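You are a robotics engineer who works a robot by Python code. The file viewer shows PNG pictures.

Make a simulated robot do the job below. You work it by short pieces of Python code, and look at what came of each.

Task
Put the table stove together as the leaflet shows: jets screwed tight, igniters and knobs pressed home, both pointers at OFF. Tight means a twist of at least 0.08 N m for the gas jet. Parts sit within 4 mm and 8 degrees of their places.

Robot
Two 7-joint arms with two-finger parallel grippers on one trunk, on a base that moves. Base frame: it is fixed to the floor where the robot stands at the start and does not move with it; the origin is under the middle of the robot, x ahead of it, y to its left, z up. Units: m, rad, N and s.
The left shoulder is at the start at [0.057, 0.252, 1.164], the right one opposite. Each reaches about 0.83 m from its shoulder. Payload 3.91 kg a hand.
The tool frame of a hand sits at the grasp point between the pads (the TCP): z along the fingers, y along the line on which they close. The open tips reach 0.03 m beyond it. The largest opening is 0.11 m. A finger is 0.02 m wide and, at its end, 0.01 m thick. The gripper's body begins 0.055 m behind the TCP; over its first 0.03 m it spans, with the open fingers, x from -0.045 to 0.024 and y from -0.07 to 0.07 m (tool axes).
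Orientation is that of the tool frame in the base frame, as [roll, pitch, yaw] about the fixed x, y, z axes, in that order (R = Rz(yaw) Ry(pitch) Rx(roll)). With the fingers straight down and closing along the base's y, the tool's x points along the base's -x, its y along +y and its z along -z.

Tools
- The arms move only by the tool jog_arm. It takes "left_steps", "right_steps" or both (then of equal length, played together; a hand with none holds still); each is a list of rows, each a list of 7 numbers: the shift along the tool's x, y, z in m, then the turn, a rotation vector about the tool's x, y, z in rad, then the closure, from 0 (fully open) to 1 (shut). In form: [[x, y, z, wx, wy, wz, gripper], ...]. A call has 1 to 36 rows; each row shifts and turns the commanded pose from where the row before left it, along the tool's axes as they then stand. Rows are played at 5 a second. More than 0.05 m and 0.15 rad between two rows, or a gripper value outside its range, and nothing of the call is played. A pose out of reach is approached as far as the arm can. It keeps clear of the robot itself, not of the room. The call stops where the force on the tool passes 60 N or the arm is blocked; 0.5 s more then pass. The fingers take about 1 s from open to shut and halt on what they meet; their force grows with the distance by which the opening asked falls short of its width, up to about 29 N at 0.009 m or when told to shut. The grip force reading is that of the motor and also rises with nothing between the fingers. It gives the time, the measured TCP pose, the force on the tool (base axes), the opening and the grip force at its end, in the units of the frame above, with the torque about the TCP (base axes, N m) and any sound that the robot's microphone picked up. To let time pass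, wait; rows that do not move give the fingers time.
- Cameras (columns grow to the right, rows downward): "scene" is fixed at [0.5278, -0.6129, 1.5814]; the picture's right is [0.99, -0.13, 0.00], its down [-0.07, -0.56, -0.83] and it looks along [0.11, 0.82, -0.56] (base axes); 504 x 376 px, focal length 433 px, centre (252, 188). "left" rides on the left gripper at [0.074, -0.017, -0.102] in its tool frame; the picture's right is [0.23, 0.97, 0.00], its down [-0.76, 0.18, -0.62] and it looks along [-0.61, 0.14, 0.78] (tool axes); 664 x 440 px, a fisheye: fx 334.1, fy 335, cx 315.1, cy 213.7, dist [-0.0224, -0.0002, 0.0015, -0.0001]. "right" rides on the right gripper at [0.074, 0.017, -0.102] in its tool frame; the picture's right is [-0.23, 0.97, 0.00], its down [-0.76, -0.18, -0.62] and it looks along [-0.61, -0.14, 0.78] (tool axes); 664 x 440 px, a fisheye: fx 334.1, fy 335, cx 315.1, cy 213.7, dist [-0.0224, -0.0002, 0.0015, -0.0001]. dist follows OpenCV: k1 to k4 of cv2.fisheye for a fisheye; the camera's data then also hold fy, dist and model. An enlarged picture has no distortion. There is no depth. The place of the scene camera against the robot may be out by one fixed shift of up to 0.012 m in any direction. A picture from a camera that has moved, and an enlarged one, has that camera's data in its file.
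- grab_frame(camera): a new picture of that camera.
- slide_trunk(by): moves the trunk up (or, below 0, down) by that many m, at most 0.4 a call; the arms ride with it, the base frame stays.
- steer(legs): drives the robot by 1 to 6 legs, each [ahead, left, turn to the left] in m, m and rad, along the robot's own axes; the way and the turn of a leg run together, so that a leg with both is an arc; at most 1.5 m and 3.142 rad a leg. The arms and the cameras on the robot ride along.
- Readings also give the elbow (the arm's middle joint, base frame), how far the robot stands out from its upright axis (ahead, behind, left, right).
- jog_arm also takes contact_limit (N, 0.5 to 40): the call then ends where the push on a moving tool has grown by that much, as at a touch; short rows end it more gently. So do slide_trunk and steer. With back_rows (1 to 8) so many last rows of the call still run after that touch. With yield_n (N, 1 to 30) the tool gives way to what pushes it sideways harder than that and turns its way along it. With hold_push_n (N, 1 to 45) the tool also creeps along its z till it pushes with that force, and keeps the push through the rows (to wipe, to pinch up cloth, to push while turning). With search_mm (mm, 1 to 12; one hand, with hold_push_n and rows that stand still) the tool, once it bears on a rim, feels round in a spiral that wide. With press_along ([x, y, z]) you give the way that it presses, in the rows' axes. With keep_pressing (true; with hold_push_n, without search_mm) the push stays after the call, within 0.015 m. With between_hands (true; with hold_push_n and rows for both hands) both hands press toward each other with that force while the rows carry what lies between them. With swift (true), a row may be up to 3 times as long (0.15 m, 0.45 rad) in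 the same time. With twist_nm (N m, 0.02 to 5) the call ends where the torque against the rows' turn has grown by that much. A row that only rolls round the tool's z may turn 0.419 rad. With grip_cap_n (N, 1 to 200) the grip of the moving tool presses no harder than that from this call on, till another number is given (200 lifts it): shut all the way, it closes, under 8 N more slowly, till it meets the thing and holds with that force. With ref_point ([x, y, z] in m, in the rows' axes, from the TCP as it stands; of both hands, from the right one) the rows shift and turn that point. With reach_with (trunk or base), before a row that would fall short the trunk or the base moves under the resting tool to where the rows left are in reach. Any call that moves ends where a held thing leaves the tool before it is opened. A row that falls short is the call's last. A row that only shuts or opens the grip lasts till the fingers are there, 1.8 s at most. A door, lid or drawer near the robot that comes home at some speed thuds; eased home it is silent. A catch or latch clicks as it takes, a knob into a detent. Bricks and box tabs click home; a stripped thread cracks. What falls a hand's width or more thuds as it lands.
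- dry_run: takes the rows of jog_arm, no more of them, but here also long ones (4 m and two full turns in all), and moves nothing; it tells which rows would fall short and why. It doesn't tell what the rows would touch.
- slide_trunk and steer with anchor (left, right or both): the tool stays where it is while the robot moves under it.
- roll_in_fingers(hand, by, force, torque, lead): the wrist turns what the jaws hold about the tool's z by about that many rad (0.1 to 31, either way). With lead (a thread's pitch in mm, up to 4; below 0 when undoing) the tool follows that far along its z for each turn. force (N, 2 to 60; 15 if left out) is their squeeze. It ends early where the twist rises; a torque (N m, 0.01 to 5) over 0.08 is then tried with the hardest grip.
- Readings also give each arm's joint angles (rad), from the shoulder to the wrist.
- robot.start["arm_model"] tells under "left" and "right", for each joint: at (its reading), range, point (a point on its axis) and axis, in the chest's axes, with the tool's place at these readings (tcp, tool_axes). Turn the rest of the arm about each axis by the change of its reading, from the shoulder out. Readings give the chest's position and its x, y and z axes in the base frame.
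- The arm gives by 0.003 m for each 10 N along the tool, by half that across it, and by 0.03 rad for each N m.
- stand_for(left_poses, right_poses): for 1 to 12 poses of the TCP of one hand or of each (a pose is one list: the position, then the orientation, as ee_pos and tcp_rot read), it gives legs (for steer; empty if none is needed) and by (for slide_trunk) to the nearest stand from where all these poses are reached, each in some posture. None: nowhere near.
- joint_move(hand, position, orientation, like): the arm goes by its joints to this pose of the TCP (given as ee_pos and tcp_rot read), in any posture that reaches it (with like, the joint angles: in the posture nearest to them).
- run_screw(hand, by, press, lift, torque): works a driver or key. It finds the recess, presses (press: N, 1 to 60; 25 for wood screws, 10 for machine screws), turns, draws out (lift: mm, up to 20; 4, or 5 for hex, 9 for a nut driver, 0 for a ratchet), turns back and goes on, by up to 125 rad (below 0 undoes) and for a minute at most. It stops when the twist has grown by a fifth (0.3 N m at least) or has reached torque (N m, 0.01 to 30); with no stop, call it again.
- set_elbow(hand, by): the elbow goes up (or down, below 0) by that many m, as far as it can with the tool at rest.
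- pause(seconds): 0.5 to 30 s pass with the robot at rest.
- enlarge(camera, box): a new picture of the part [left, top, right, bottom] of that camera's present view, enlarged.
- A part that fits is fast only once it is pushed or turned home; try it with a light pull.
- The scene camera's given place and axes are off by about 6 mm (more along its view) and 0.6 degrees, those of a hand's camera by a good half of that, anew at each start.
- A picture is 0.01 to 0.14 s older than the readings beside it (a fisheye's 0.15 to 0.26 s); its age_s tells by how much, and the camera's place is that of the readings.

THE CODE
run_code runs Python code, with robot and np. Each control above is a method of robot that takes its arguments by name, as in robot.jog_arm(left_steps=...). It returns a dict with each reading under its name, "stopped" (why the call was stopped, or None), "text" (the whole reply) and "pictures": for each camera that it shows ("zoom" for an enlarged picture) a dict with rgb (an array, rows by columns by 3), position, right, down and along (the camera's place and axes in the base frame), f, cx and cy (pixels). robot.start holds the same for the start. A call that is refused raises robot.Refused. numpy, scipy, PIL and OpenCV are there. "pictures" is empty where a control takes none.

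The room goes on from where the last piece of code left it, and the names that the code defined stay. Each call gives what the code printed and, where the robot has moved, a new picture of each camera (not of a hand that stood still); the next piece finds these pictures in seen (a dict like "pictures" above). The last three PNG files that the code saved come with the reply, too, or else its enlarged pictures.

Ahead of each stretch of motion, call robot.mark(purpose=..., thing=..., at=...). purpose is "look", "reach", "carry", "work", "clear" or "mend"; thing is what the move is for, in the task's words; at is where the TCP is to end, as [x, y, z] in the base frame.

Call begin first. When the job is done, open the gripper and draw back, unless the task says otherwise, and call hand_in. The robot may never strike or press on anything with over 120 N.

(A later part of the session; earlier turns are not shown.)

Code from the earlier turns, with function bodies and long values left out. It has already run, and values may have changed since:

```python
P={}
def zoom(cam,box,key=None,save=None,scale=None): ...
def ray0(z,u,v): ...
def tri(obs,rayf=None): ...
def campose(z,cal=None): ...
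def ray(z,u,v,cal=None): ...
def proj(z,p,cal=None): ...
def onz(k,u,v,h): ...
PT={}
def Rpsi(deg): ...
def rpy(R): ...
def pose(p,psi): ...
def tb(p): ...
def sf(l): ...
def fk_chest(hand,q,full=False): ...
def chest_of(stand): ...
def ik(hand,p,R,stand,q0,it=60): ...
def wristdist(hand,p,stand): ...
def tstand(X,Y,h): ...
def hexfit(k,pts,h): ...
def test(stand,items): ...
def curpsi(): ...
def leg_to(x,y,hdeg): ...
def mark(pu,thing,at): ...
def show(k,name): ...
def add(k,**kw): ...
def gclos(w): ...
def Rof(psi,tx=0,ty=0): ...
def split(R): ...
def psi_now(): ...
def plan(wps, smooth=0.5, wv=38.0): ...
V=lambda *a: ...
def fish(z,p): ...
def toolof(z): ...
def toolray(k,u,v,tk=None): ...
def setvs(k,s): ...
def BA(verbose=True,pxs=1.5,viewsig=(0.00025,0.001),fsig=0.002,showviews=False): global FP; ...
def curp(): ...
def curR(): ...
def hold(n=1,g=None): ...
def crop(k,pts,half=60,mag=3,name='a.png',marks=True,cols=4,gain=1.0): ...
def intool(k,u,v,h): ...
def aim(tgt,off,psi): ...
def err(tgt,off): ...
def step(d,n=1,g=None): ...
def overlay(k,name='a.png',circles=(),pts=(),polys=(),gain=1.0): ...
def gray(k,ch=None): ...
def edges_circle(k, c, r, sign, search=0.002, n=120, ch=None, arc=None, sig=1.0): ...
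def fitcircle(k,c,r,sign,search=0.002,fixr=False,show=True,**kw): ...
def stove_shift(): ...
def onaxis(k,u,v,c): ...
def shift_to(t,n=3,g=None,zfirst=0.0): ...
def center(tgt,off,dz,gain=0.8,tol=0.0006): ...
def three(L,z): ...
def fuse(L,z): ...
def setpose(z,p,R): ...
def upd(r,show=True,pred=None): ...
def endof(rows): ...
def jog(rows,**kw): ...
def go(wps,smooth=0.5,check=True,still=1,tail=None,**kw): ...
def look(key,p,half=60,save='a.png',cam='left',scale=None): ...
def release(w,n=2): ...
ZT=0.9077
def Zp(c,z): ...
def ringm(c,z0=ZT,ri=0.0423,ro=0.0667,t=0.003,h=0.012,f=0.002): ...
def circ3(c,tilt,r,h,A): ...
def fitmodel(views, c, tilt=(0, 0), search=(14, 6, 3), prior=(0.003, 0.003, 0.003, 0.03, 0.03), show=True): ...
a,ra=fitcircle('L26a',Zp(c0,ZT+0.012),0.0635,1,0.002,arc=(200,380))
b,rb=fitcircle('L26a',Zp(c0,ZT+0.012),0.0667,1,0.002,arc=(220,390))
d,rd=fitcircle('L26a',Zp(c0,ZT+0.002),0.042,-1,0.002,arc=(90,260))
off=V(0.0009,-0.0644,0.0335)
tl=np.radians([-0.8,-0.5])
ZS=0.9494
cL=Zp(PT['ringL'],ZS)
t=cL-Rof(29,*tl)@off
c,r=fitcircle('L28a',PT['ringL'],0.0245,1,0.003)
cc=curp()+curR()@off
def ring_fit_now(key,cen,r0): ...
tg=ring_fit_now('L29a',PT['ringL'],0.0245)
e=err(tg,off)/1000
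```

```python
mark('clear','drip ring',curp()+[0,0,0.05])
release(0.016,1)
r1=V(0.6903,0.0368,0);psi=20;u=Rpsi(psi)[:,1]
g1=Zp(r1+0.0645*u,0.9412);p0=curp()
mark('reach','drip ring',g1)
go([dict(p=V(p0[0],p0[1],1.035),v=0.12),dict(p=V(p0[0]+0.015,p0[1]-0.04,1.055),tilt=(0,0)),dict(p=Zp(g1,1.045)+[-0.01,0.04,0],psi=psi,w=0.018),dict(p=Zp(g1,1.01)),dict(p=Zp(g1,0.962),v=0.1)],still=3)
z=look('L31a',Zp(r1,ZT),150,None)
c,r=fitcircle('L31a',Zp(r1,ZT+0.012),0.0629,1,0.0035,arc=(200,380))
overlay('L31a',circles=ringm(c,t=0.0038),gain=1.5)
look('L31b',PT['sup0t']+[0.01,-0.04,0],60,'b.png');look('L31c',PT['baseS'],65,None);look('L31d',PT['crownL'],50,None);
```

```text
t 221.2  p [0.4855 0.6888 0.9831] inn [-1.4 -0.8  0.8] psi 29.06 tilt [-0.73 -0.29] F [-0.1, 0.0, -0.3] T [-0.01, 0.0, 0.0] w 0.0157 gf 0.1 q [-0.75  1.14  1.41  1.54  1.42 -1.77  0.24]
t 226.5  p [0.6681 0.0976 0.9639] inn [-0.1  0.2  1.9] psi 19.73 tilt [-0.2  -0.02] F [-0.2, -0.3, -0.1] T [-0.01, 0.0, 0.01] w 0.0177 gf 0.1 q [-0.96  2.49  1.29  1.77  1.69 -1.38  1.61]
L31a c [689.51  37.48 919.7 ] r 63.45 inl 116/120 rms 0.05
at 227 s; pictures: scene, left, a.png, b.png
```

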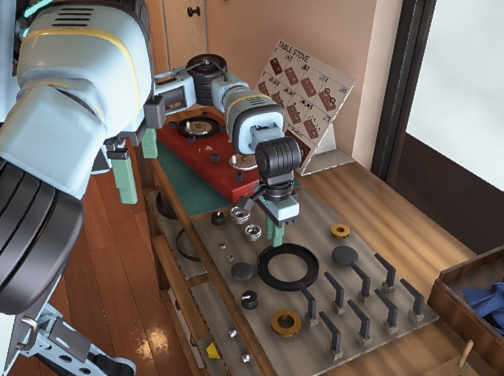

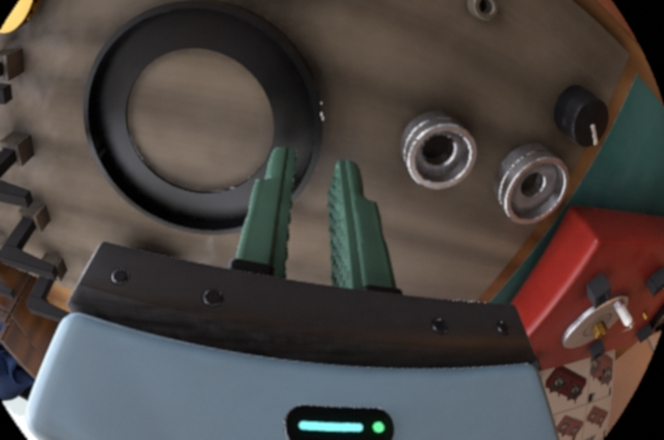

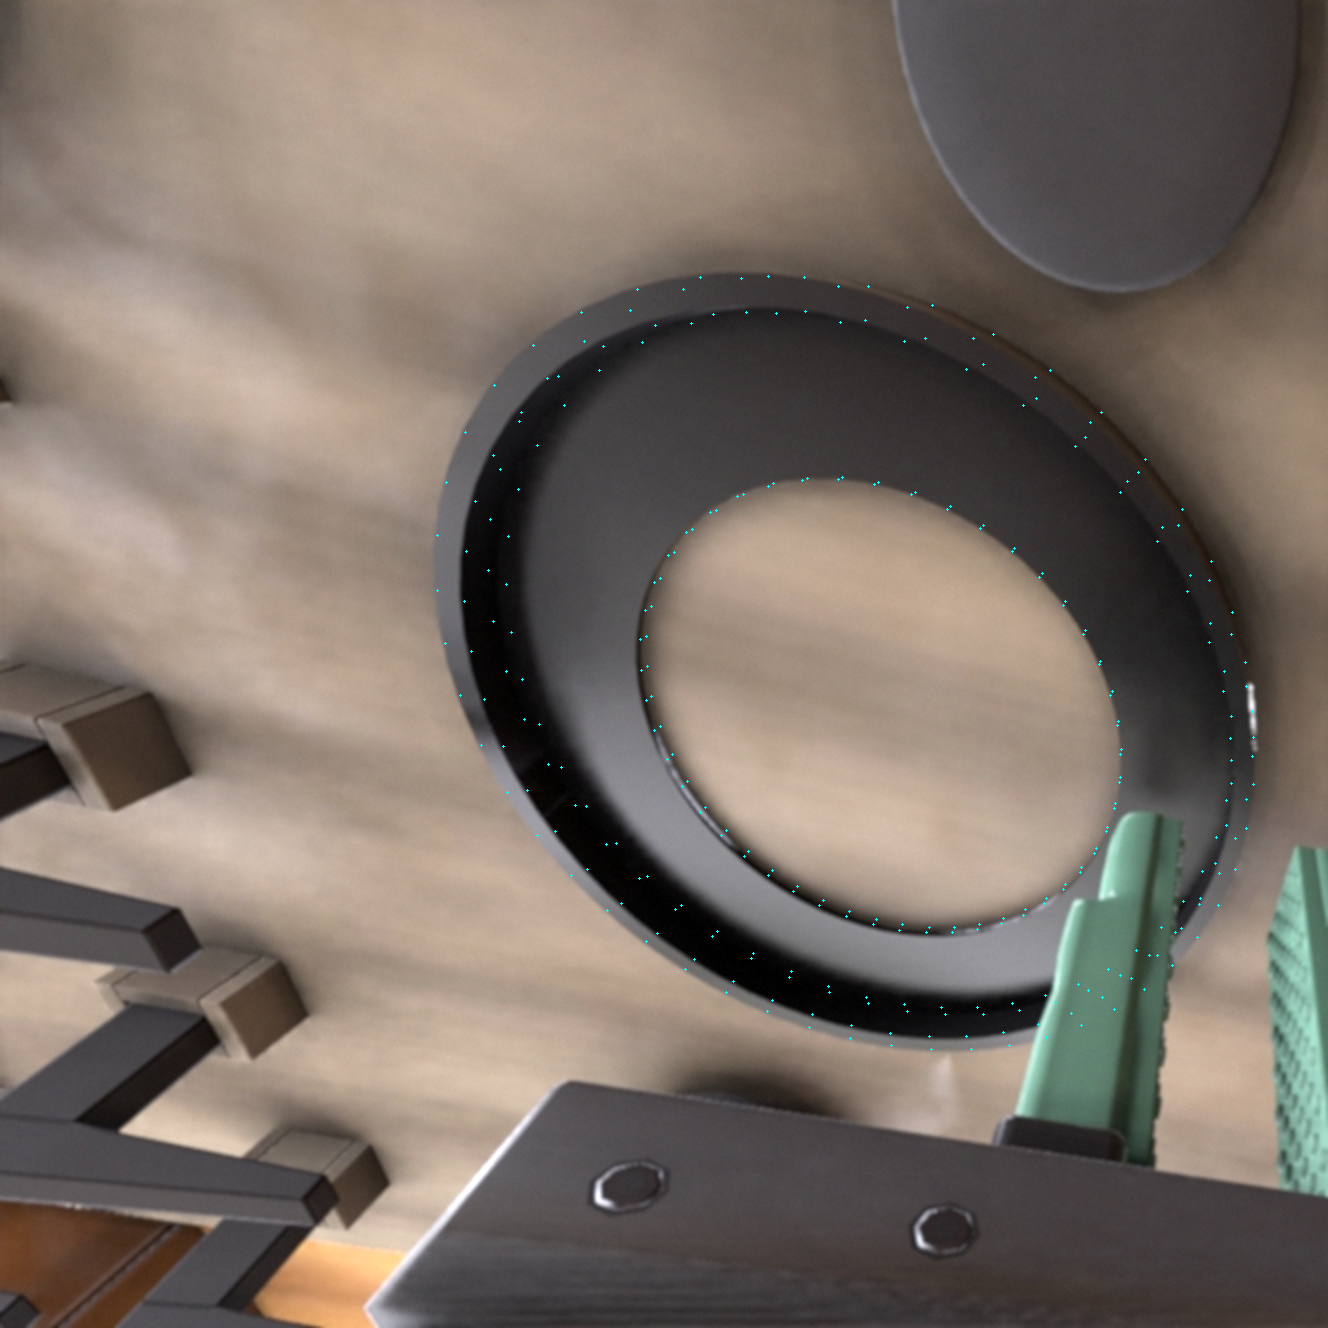

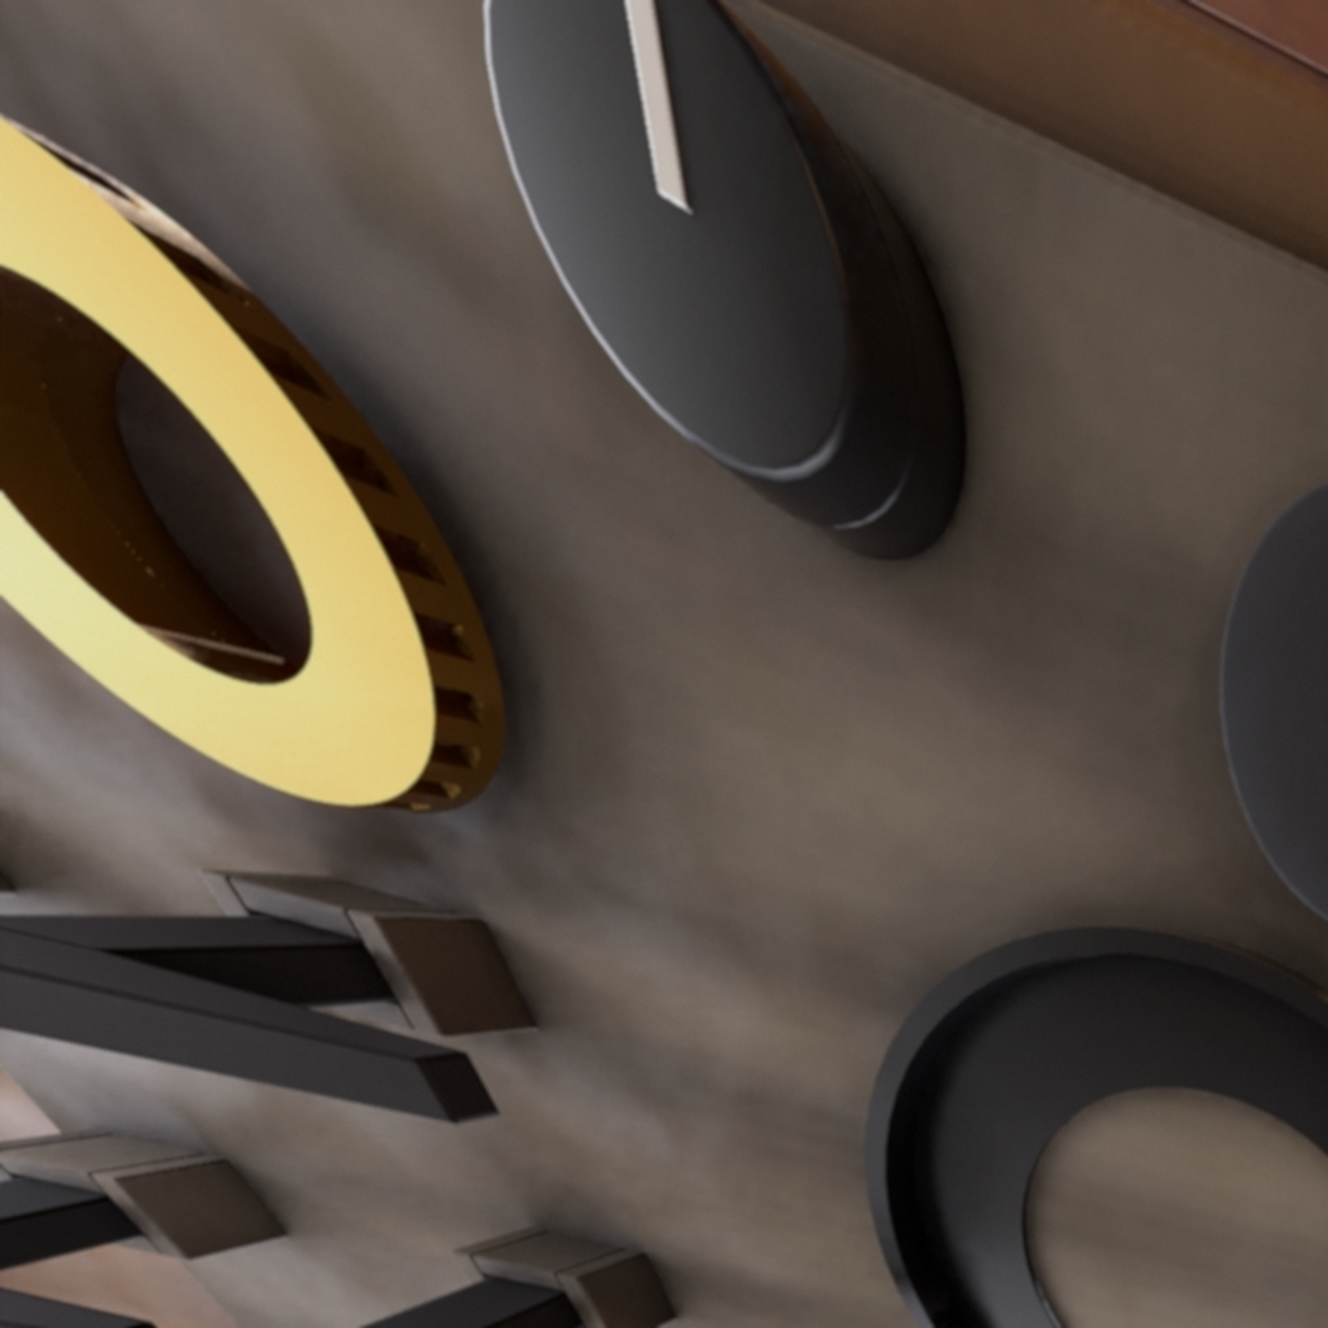

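```python
cr=c;g1=Zp(cr+0.0645*u,0.9412)
r=jog(shift_to(g1,3),contact_limit=5)
jog(hold(1,gclos(0.008))+hold(3,1.0))
gz=curp()[2];p0=curp()
off=V(0.0005,-0.0644,gz-ZT+0.001)
cS=Zp(PT['ringS'],ZS);t=cS-Rof(29,*tl)@off
mark('carry','drip ring',t)
go([dict(p=p0+[0,0,0.012],v=0.05),dict(p=Zp(p0,1.03),v=0.15),dict(p=Zp(p0,1.06)+[-0.005,0.04,0]),dict(p=Zp(t,1.06)+[0.002,-0.012,0],psi=29,tilt=tl),dict(p=Zp(t,1.028),v=0.1)],still=3)
z=look('L32a',curp()+curR()@V(0,-0.065,0.045),130,None)
cc,tt=fitmodel([('L32a',ra,0.012,1,(200,380)),('L32a',rb,0.012,1,(220,390)),('L32a',rd,0.002,-1,(90,260))],curp()+curR()@off);off=curR().T@(cc-curp());print(off)
c,r=fitcircle('L32a',PT['ringS'],0.0186,1,0.003)
overlay('L32a',circles=[(cc+[0,0,0.002],rd),(c,r)],gain=1.3)
tg=Zp(c,ZS);err(tg,off);
```

```text
t 227.8  p [0.6671 0.098  0.9411] inn [-0.5 -0.1 -0.2] psi 19.81 tilt [-0.18  0.04] F [-0.1, -0.2, 0.2] T [-0.01, -0.04, 0.0] w 0.0177 gf 0.0 q [-0.99  2.49  1.26  1.77  1.66 -1.34  1.62]
t 229.2  p [0.667  0.0979 0.9411] inn [-0.1 -0.1  0. ] psi 19.90 tilt [-0.19  0.04] F [0.4, -0.9, 0.3] T [-0.01, 0.04, 0.04] w 0.0037 gf 28.9 q [-0.99  2.49  1.26  1.77  1.66 -1.34  1.62]
t 233.5  p [0.6066 0.4704 1.0295] inn [-0.4  0.6  1.6] psi 28.83 tilt [-0.47 -0.37] F [-0.6, 0.9, -0.4] T [0.07, 0.04, -0.01] w 0.0037 gf 29.0 q [-0.59  1.53  1.18  1.87  1.61 -1.74  0.96]
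fit c [636.99 413.43 997.3 ] tilt deg [0.69 0.3 ] n [79, 24, 66] med res px 0.43
[ 0.0009 -0.0642  0.0329]
L32a c [638.05 413.23 955.43] r 18.56 inl 120/120 rms 0.02
part-target mm [-1.05  0.2  47.9 ]
at 234 s; pictures: scene, left, a.png
```

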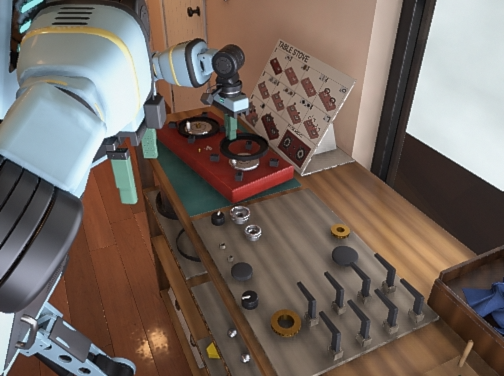

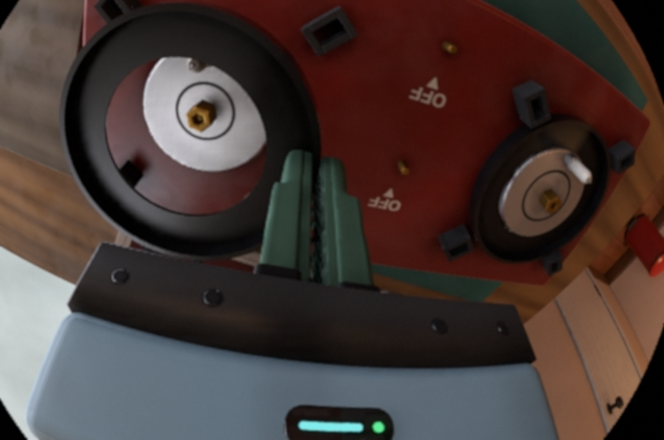

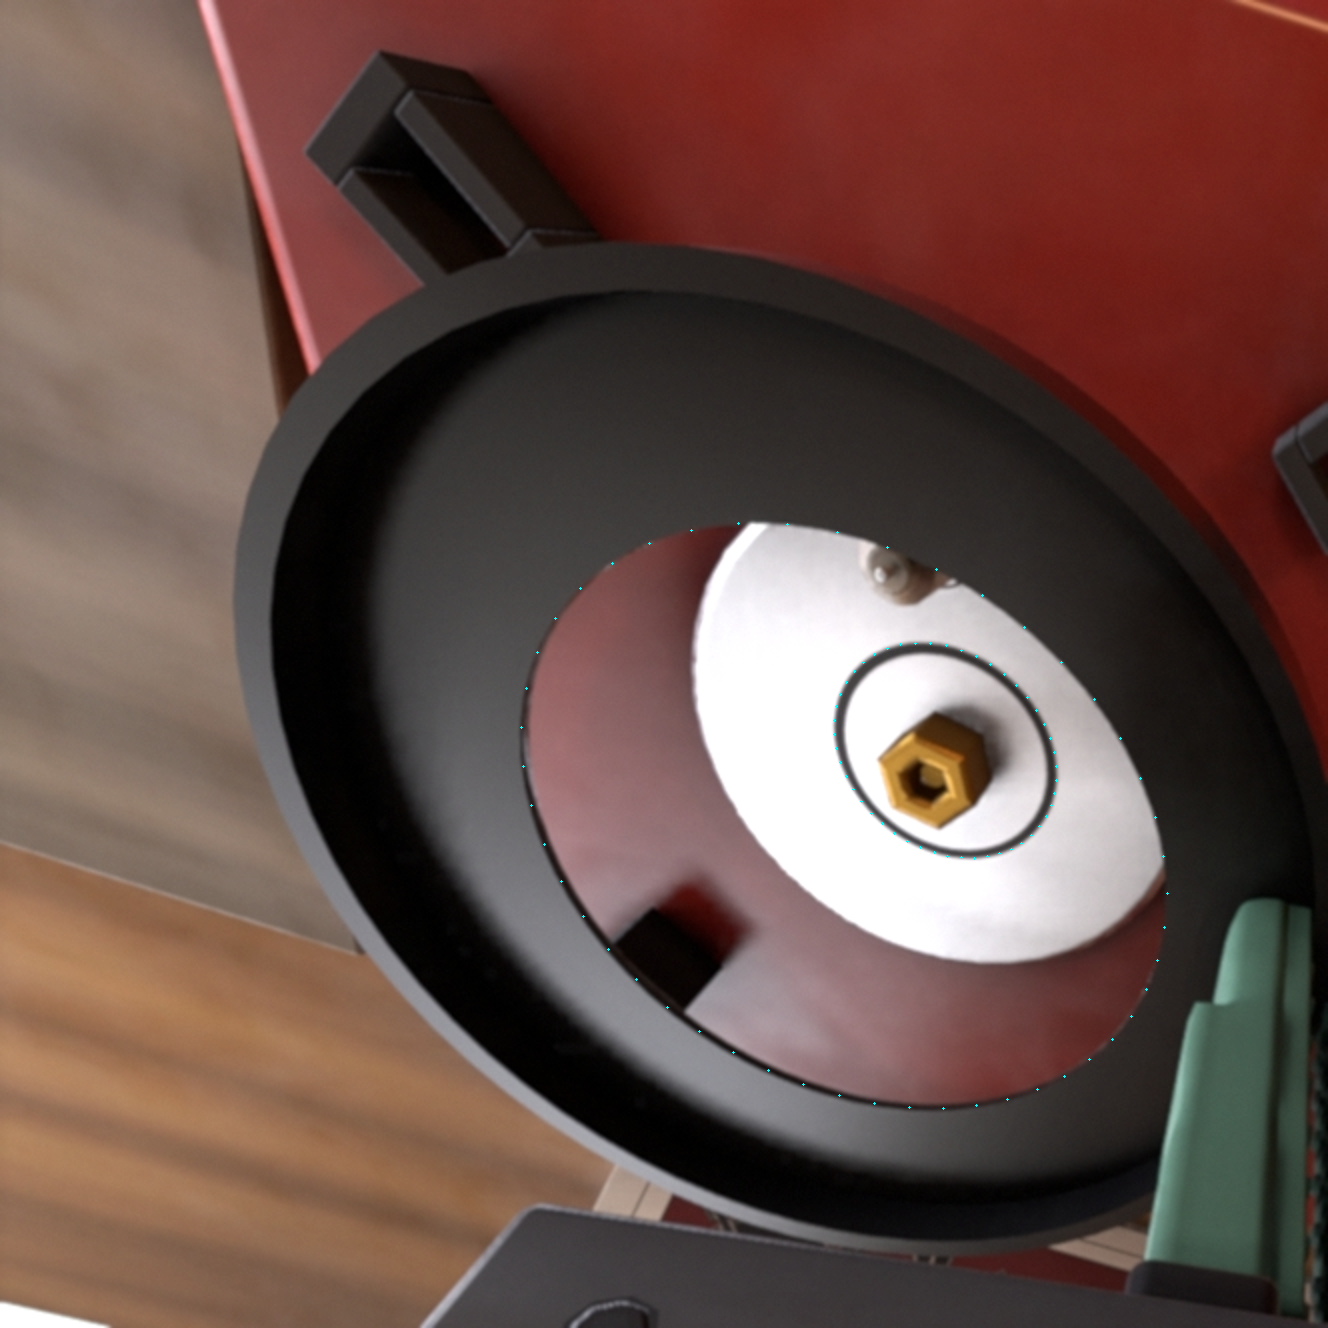

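```python
look('L32b',PT['spinF'],22,'b.png');look('L32c',PT['spinB'],22,'c.png')
e=err(tg,off)/1000
jog(step([-0.8*e[0],-0.8*e[1],-0.008],1)+step([0,0,-(e[2]-0.008-0.009)],6)+hold(3),contact_limit=4)
tg=ring_fit_now('L33a',PT['ringS'],0.0186);e=err(tg,off)/1000
if np.hypot(e[0],e[1])<0.002 and e[2]<0.012:
    jog(step([-0.7*e[0],-0.7*e[1],-0.002],1)+step([0,0,-0.012],8),contact_limit=4)
    err(tg,off)
zoom('scene',[205,130,289,193],'tmp','a.png');
```

```text
part-target mm [-1.05  0.2  47.9 ]
t 235.8  p [0.607  0.4695 0.9898] inn [-0.6 -1.1 -1.1] psi 28.84 tilt [-0.81 -0.73] F [0.0, 0.8, -1.2] T [0.07, 0.04, 0.01] w 0.0037 gf 28.8 q [-0.63  1.51  1.11  1.89  1.57 -1.62  0.95]
L33a c [638.74 413.06 955.43] r 18.61 inl 120/120 rms 0.02
part-target mm [-1.12 -0.77  8.72]
t 237.2 STOP p [0.6081 0.4697 0.9878] inn None psi 28.81 tilt [-0.87 -0.67] F [0.4, 0.1, -1.5] T [0.07, 0.04, 0.02] w 0.0037 gf 29.1 q [-0.63  1.52  1.1   1.88  1.57 -1.61  0.95]
    stopped in row 4 (left hand): the force on the tool changed by as much as was asked; the commanded pose now lies on the row's line, as far along as the tool got
part-target mm [-0.1  -0.55  6.74]
at 237 s; pictures: scene, left, b.png, c.png, a.png
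```

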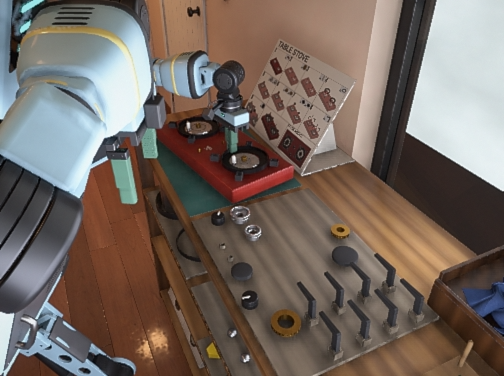

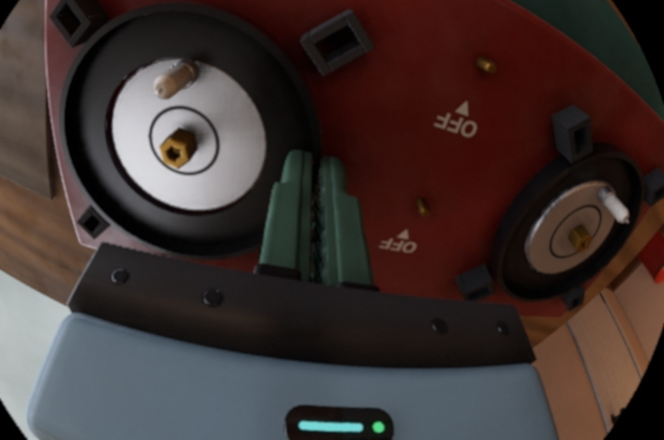

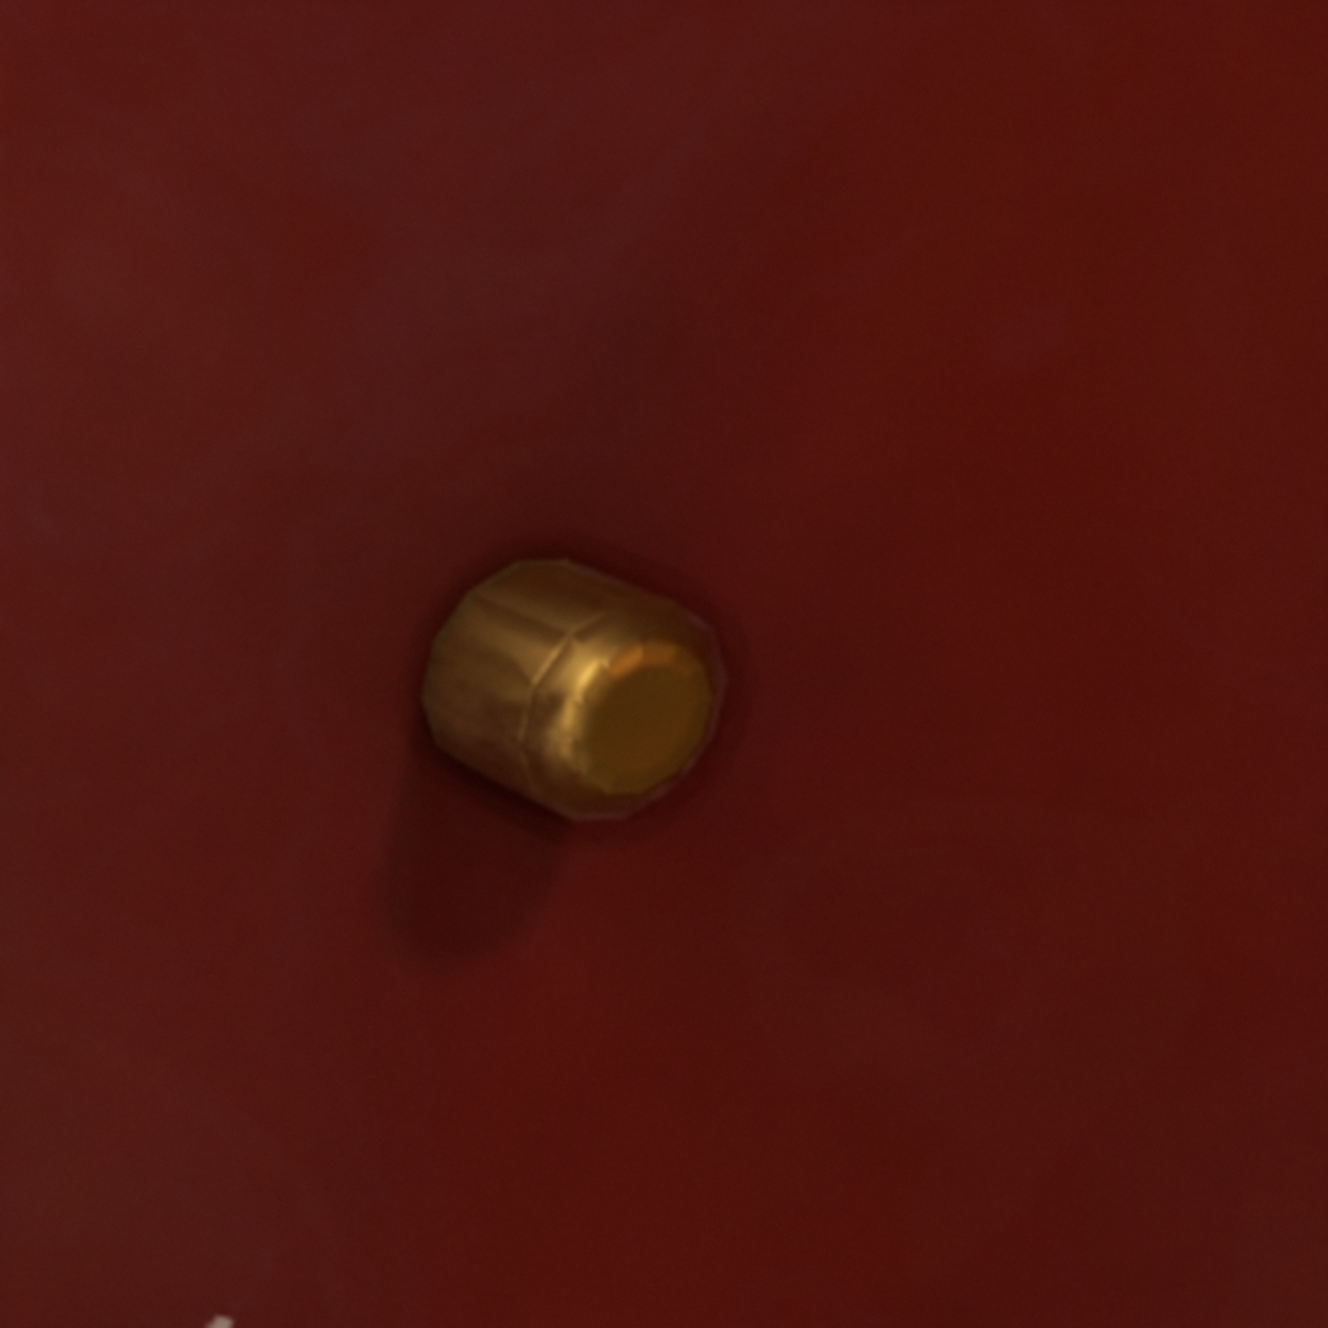

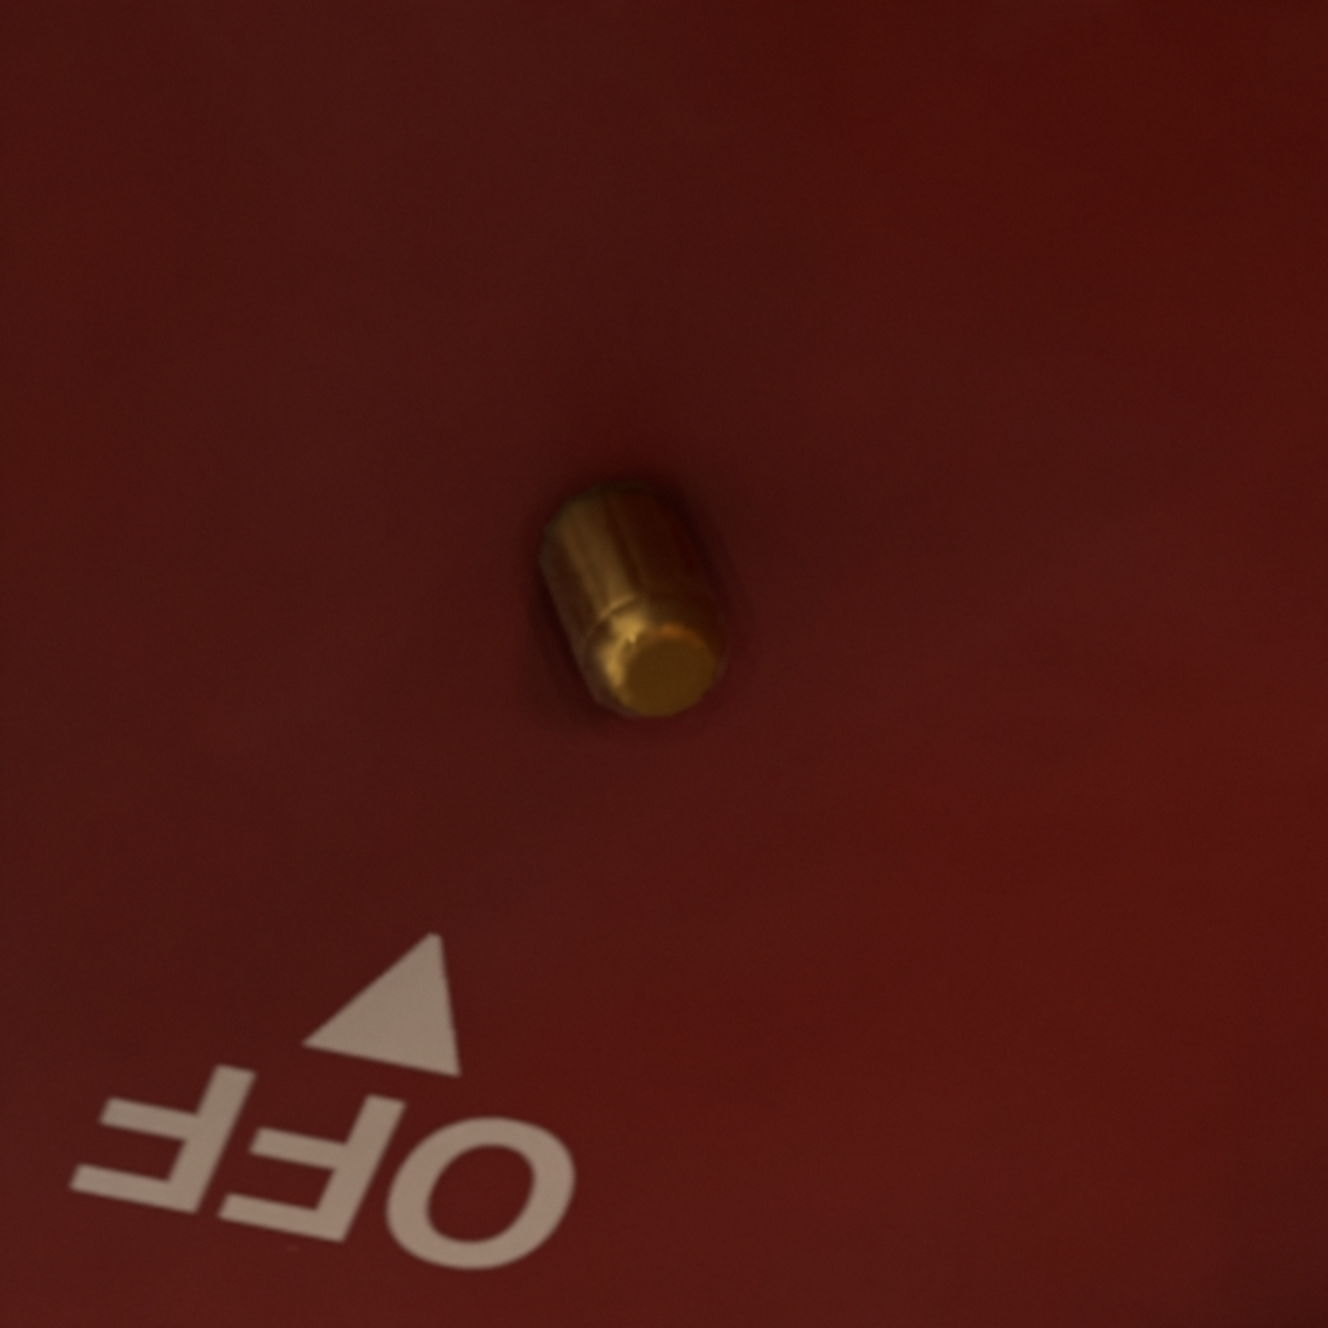

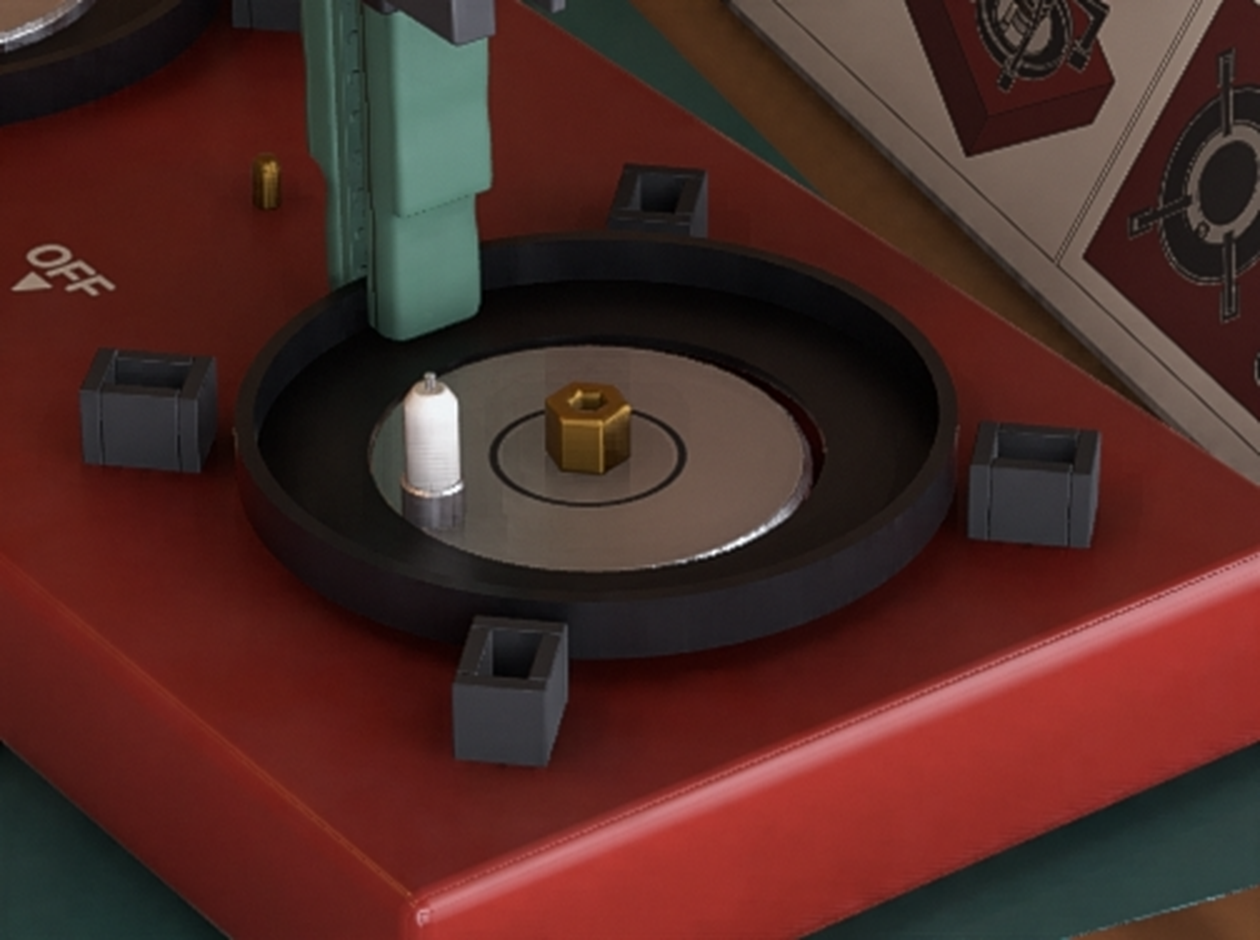

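```python
z=look('L34a',curp()+curR()@V(0,-0.065,0.04),130,None)
c,r=fitcircle('L34a',PT['ringS'],0.0186,1,0.003)
cc,tt=fitmodel([('L34a',ra,0.012,1,(200,380)),('L34a',rb,0.012,1,(220,390)),('L34a',rd,0.002,-1,(90,260))],curp()+curR()@off)
print((cc-c)*1000,curR().T@(cc-curp()))
overlay('L34a',circles=[(cc+[0,0,0.002],rd),(c,r)],gain=1.4)
P['S34']=P['tmp'];c3,r3=fitcircle('S34',PT['ringS'],0.0186,1,0.003)
overlay('S34','b.png',circles=[(cc+[0,0,0.002],rd),(cc+[0,0,0.012],rb),(c3,r3)],gain=1.6)
```

```text
L34a c [637.88 413.17 955.43] r 18.56 inl 120/120 rms 0.02
fit c [639.24 411.54 954.54] tilt deg [ 0.06 -1.12] n [90, 51, 43] med res px 0.44
[ 1.3597 -1.6259 -0.8884] [ 0.0009 -0.0654  0.0345]
S34 c [637.73 412.98 955.43] r 18.53 inl 80/104 rms 0.12
at 237 s; pictures: a.png, b.png
```

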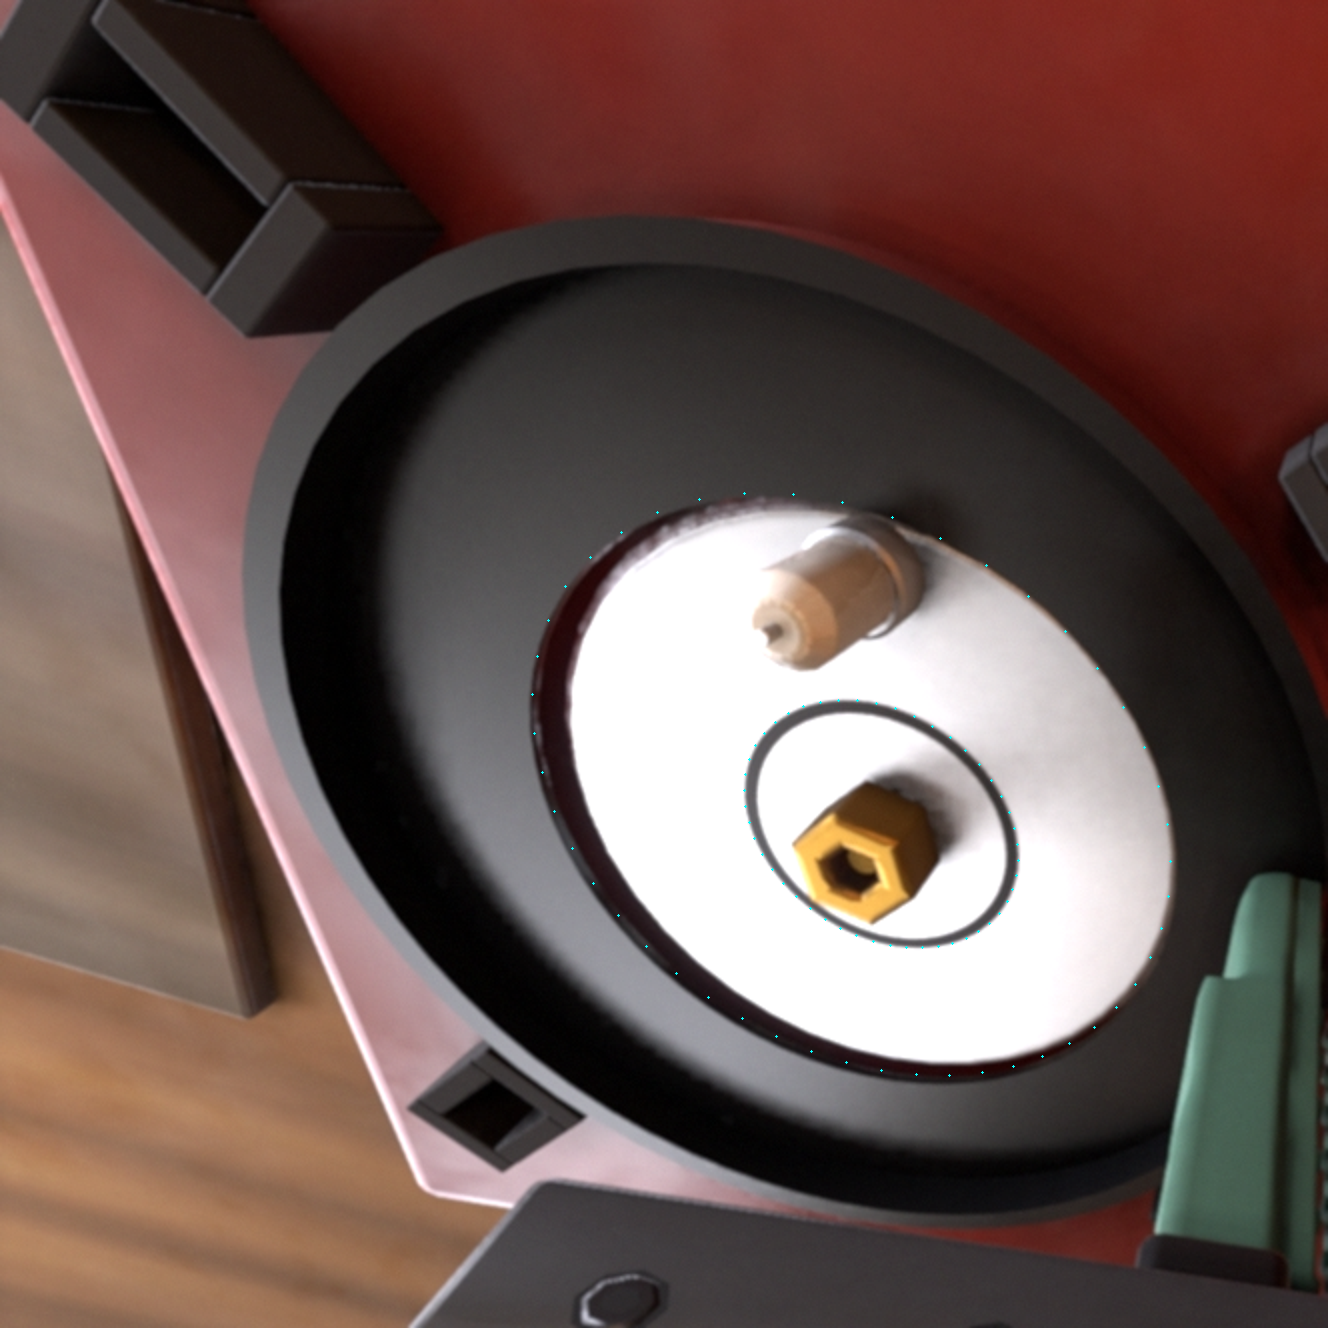

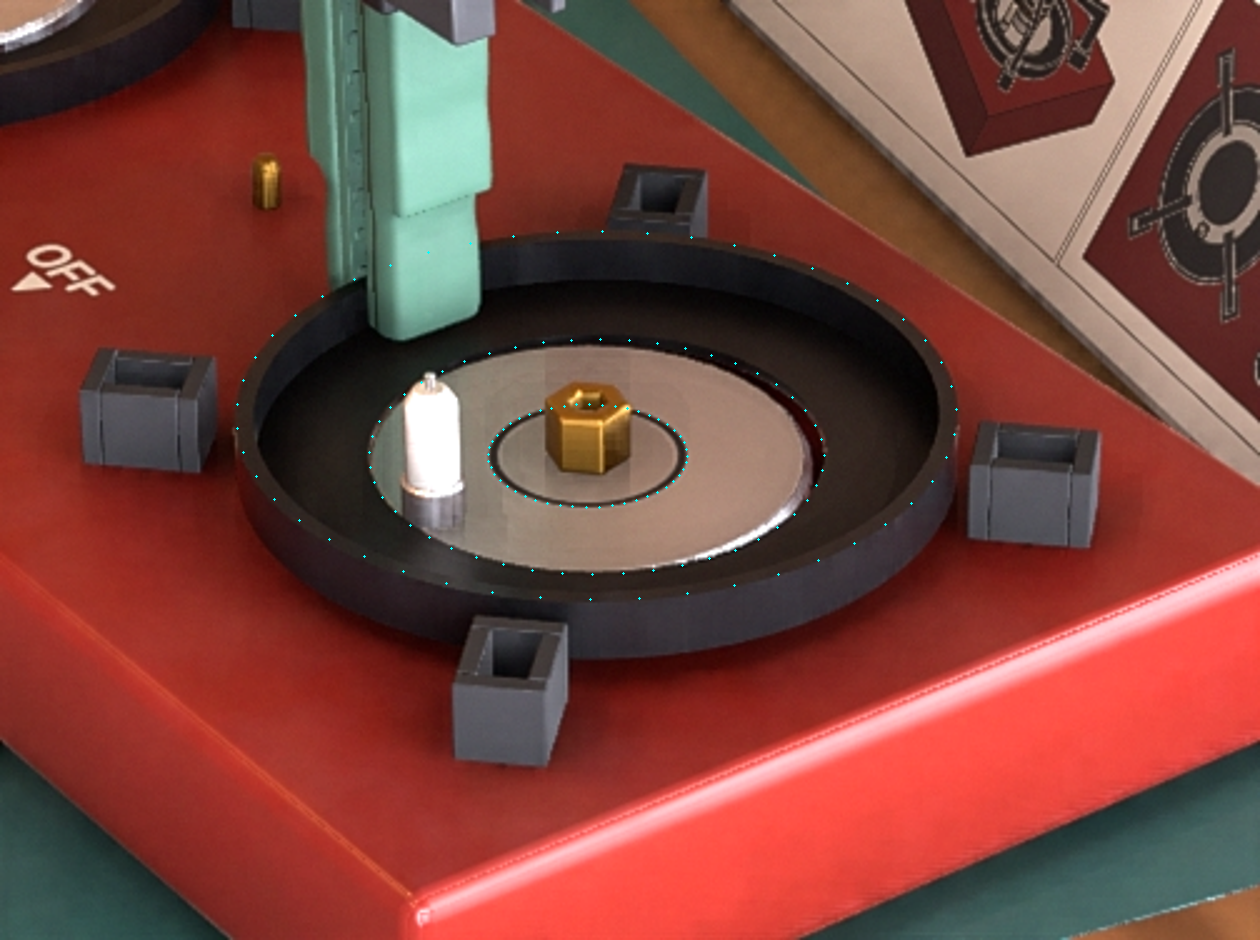

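```python
off=V(0.0009,-0.0652,0.0343);tg=Zp(c,ZS)
jog(step([-0.0013,0.0014,0.0005],1)+hold(1)+step([0,0,-0.010],7),contact_limit=4)
err(tg,off)
zoom('scene',[205,130,289,193],'tmp','a.png');
```

```text
t 239.4 STOP p [0.6076 0.4708 0.9831] inn None psi 28.90 tilt [-0.87 -0.61] F [-0.1, -0.1, 1.2] T [0.05, 0.09, 0.0] w 0.0037 gf 28.9 q [-0.63  1.51  1.09  1.88  1.57 -1.61  0.95]
    stopped in row 9 (left hand): the force on the tool changed by as much as was asked; the commanded pose now lies on the row's line, as far along as the tool got
part-target mm [ 0.81 -0.36  0.6 ]
at 239 s; pictures: scene, left, a.png
```

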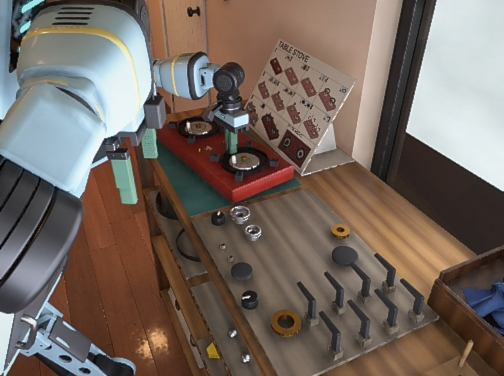

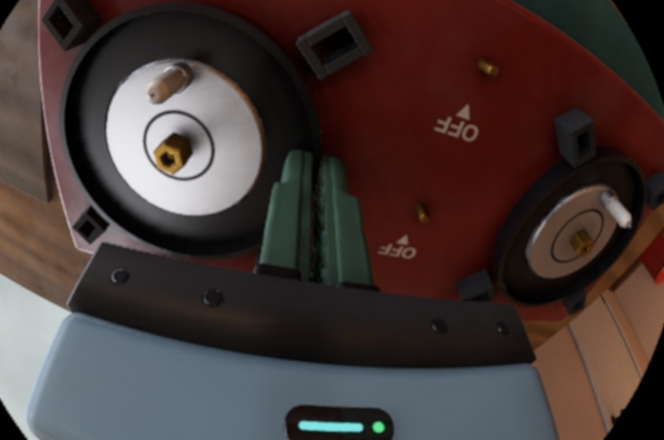

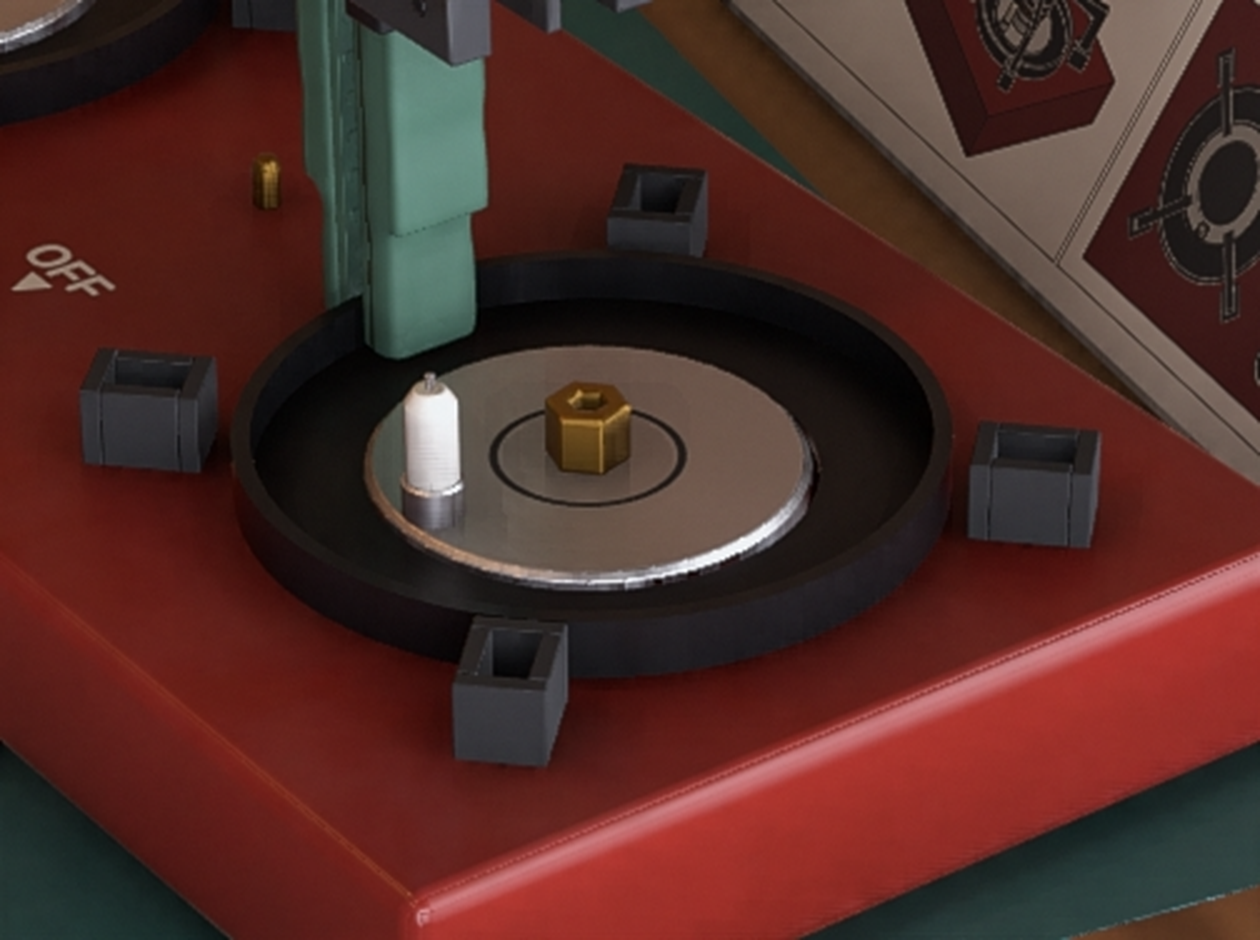

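```python
def basem(c,ro,h=0.018,rh=0.0092,hf=0.010,t=0.004): return [(Zp(c,ZT+h),ro),(Zp(c,ZT+h),ro-t),(Zp(c,ZT+hf),rh),(Zp(c,ZT),ro-0.0005),(Zp(c,ZT),rh)]
overlay('L22e','a.png',circles=basem(PT['baseL'],0.0245),gain=1.2)
overlay('L31c','b.png',circles=basem(PT['baseS'],0.0185),gain=1.2)
overlay('S1','c.png',circles=basem(PT['baseS'],0.0185)+basem(PT['baseL'],0.0245),gain=1.2)
```

```text
at 239 s; pictures: a.png, b.png, c.png
```

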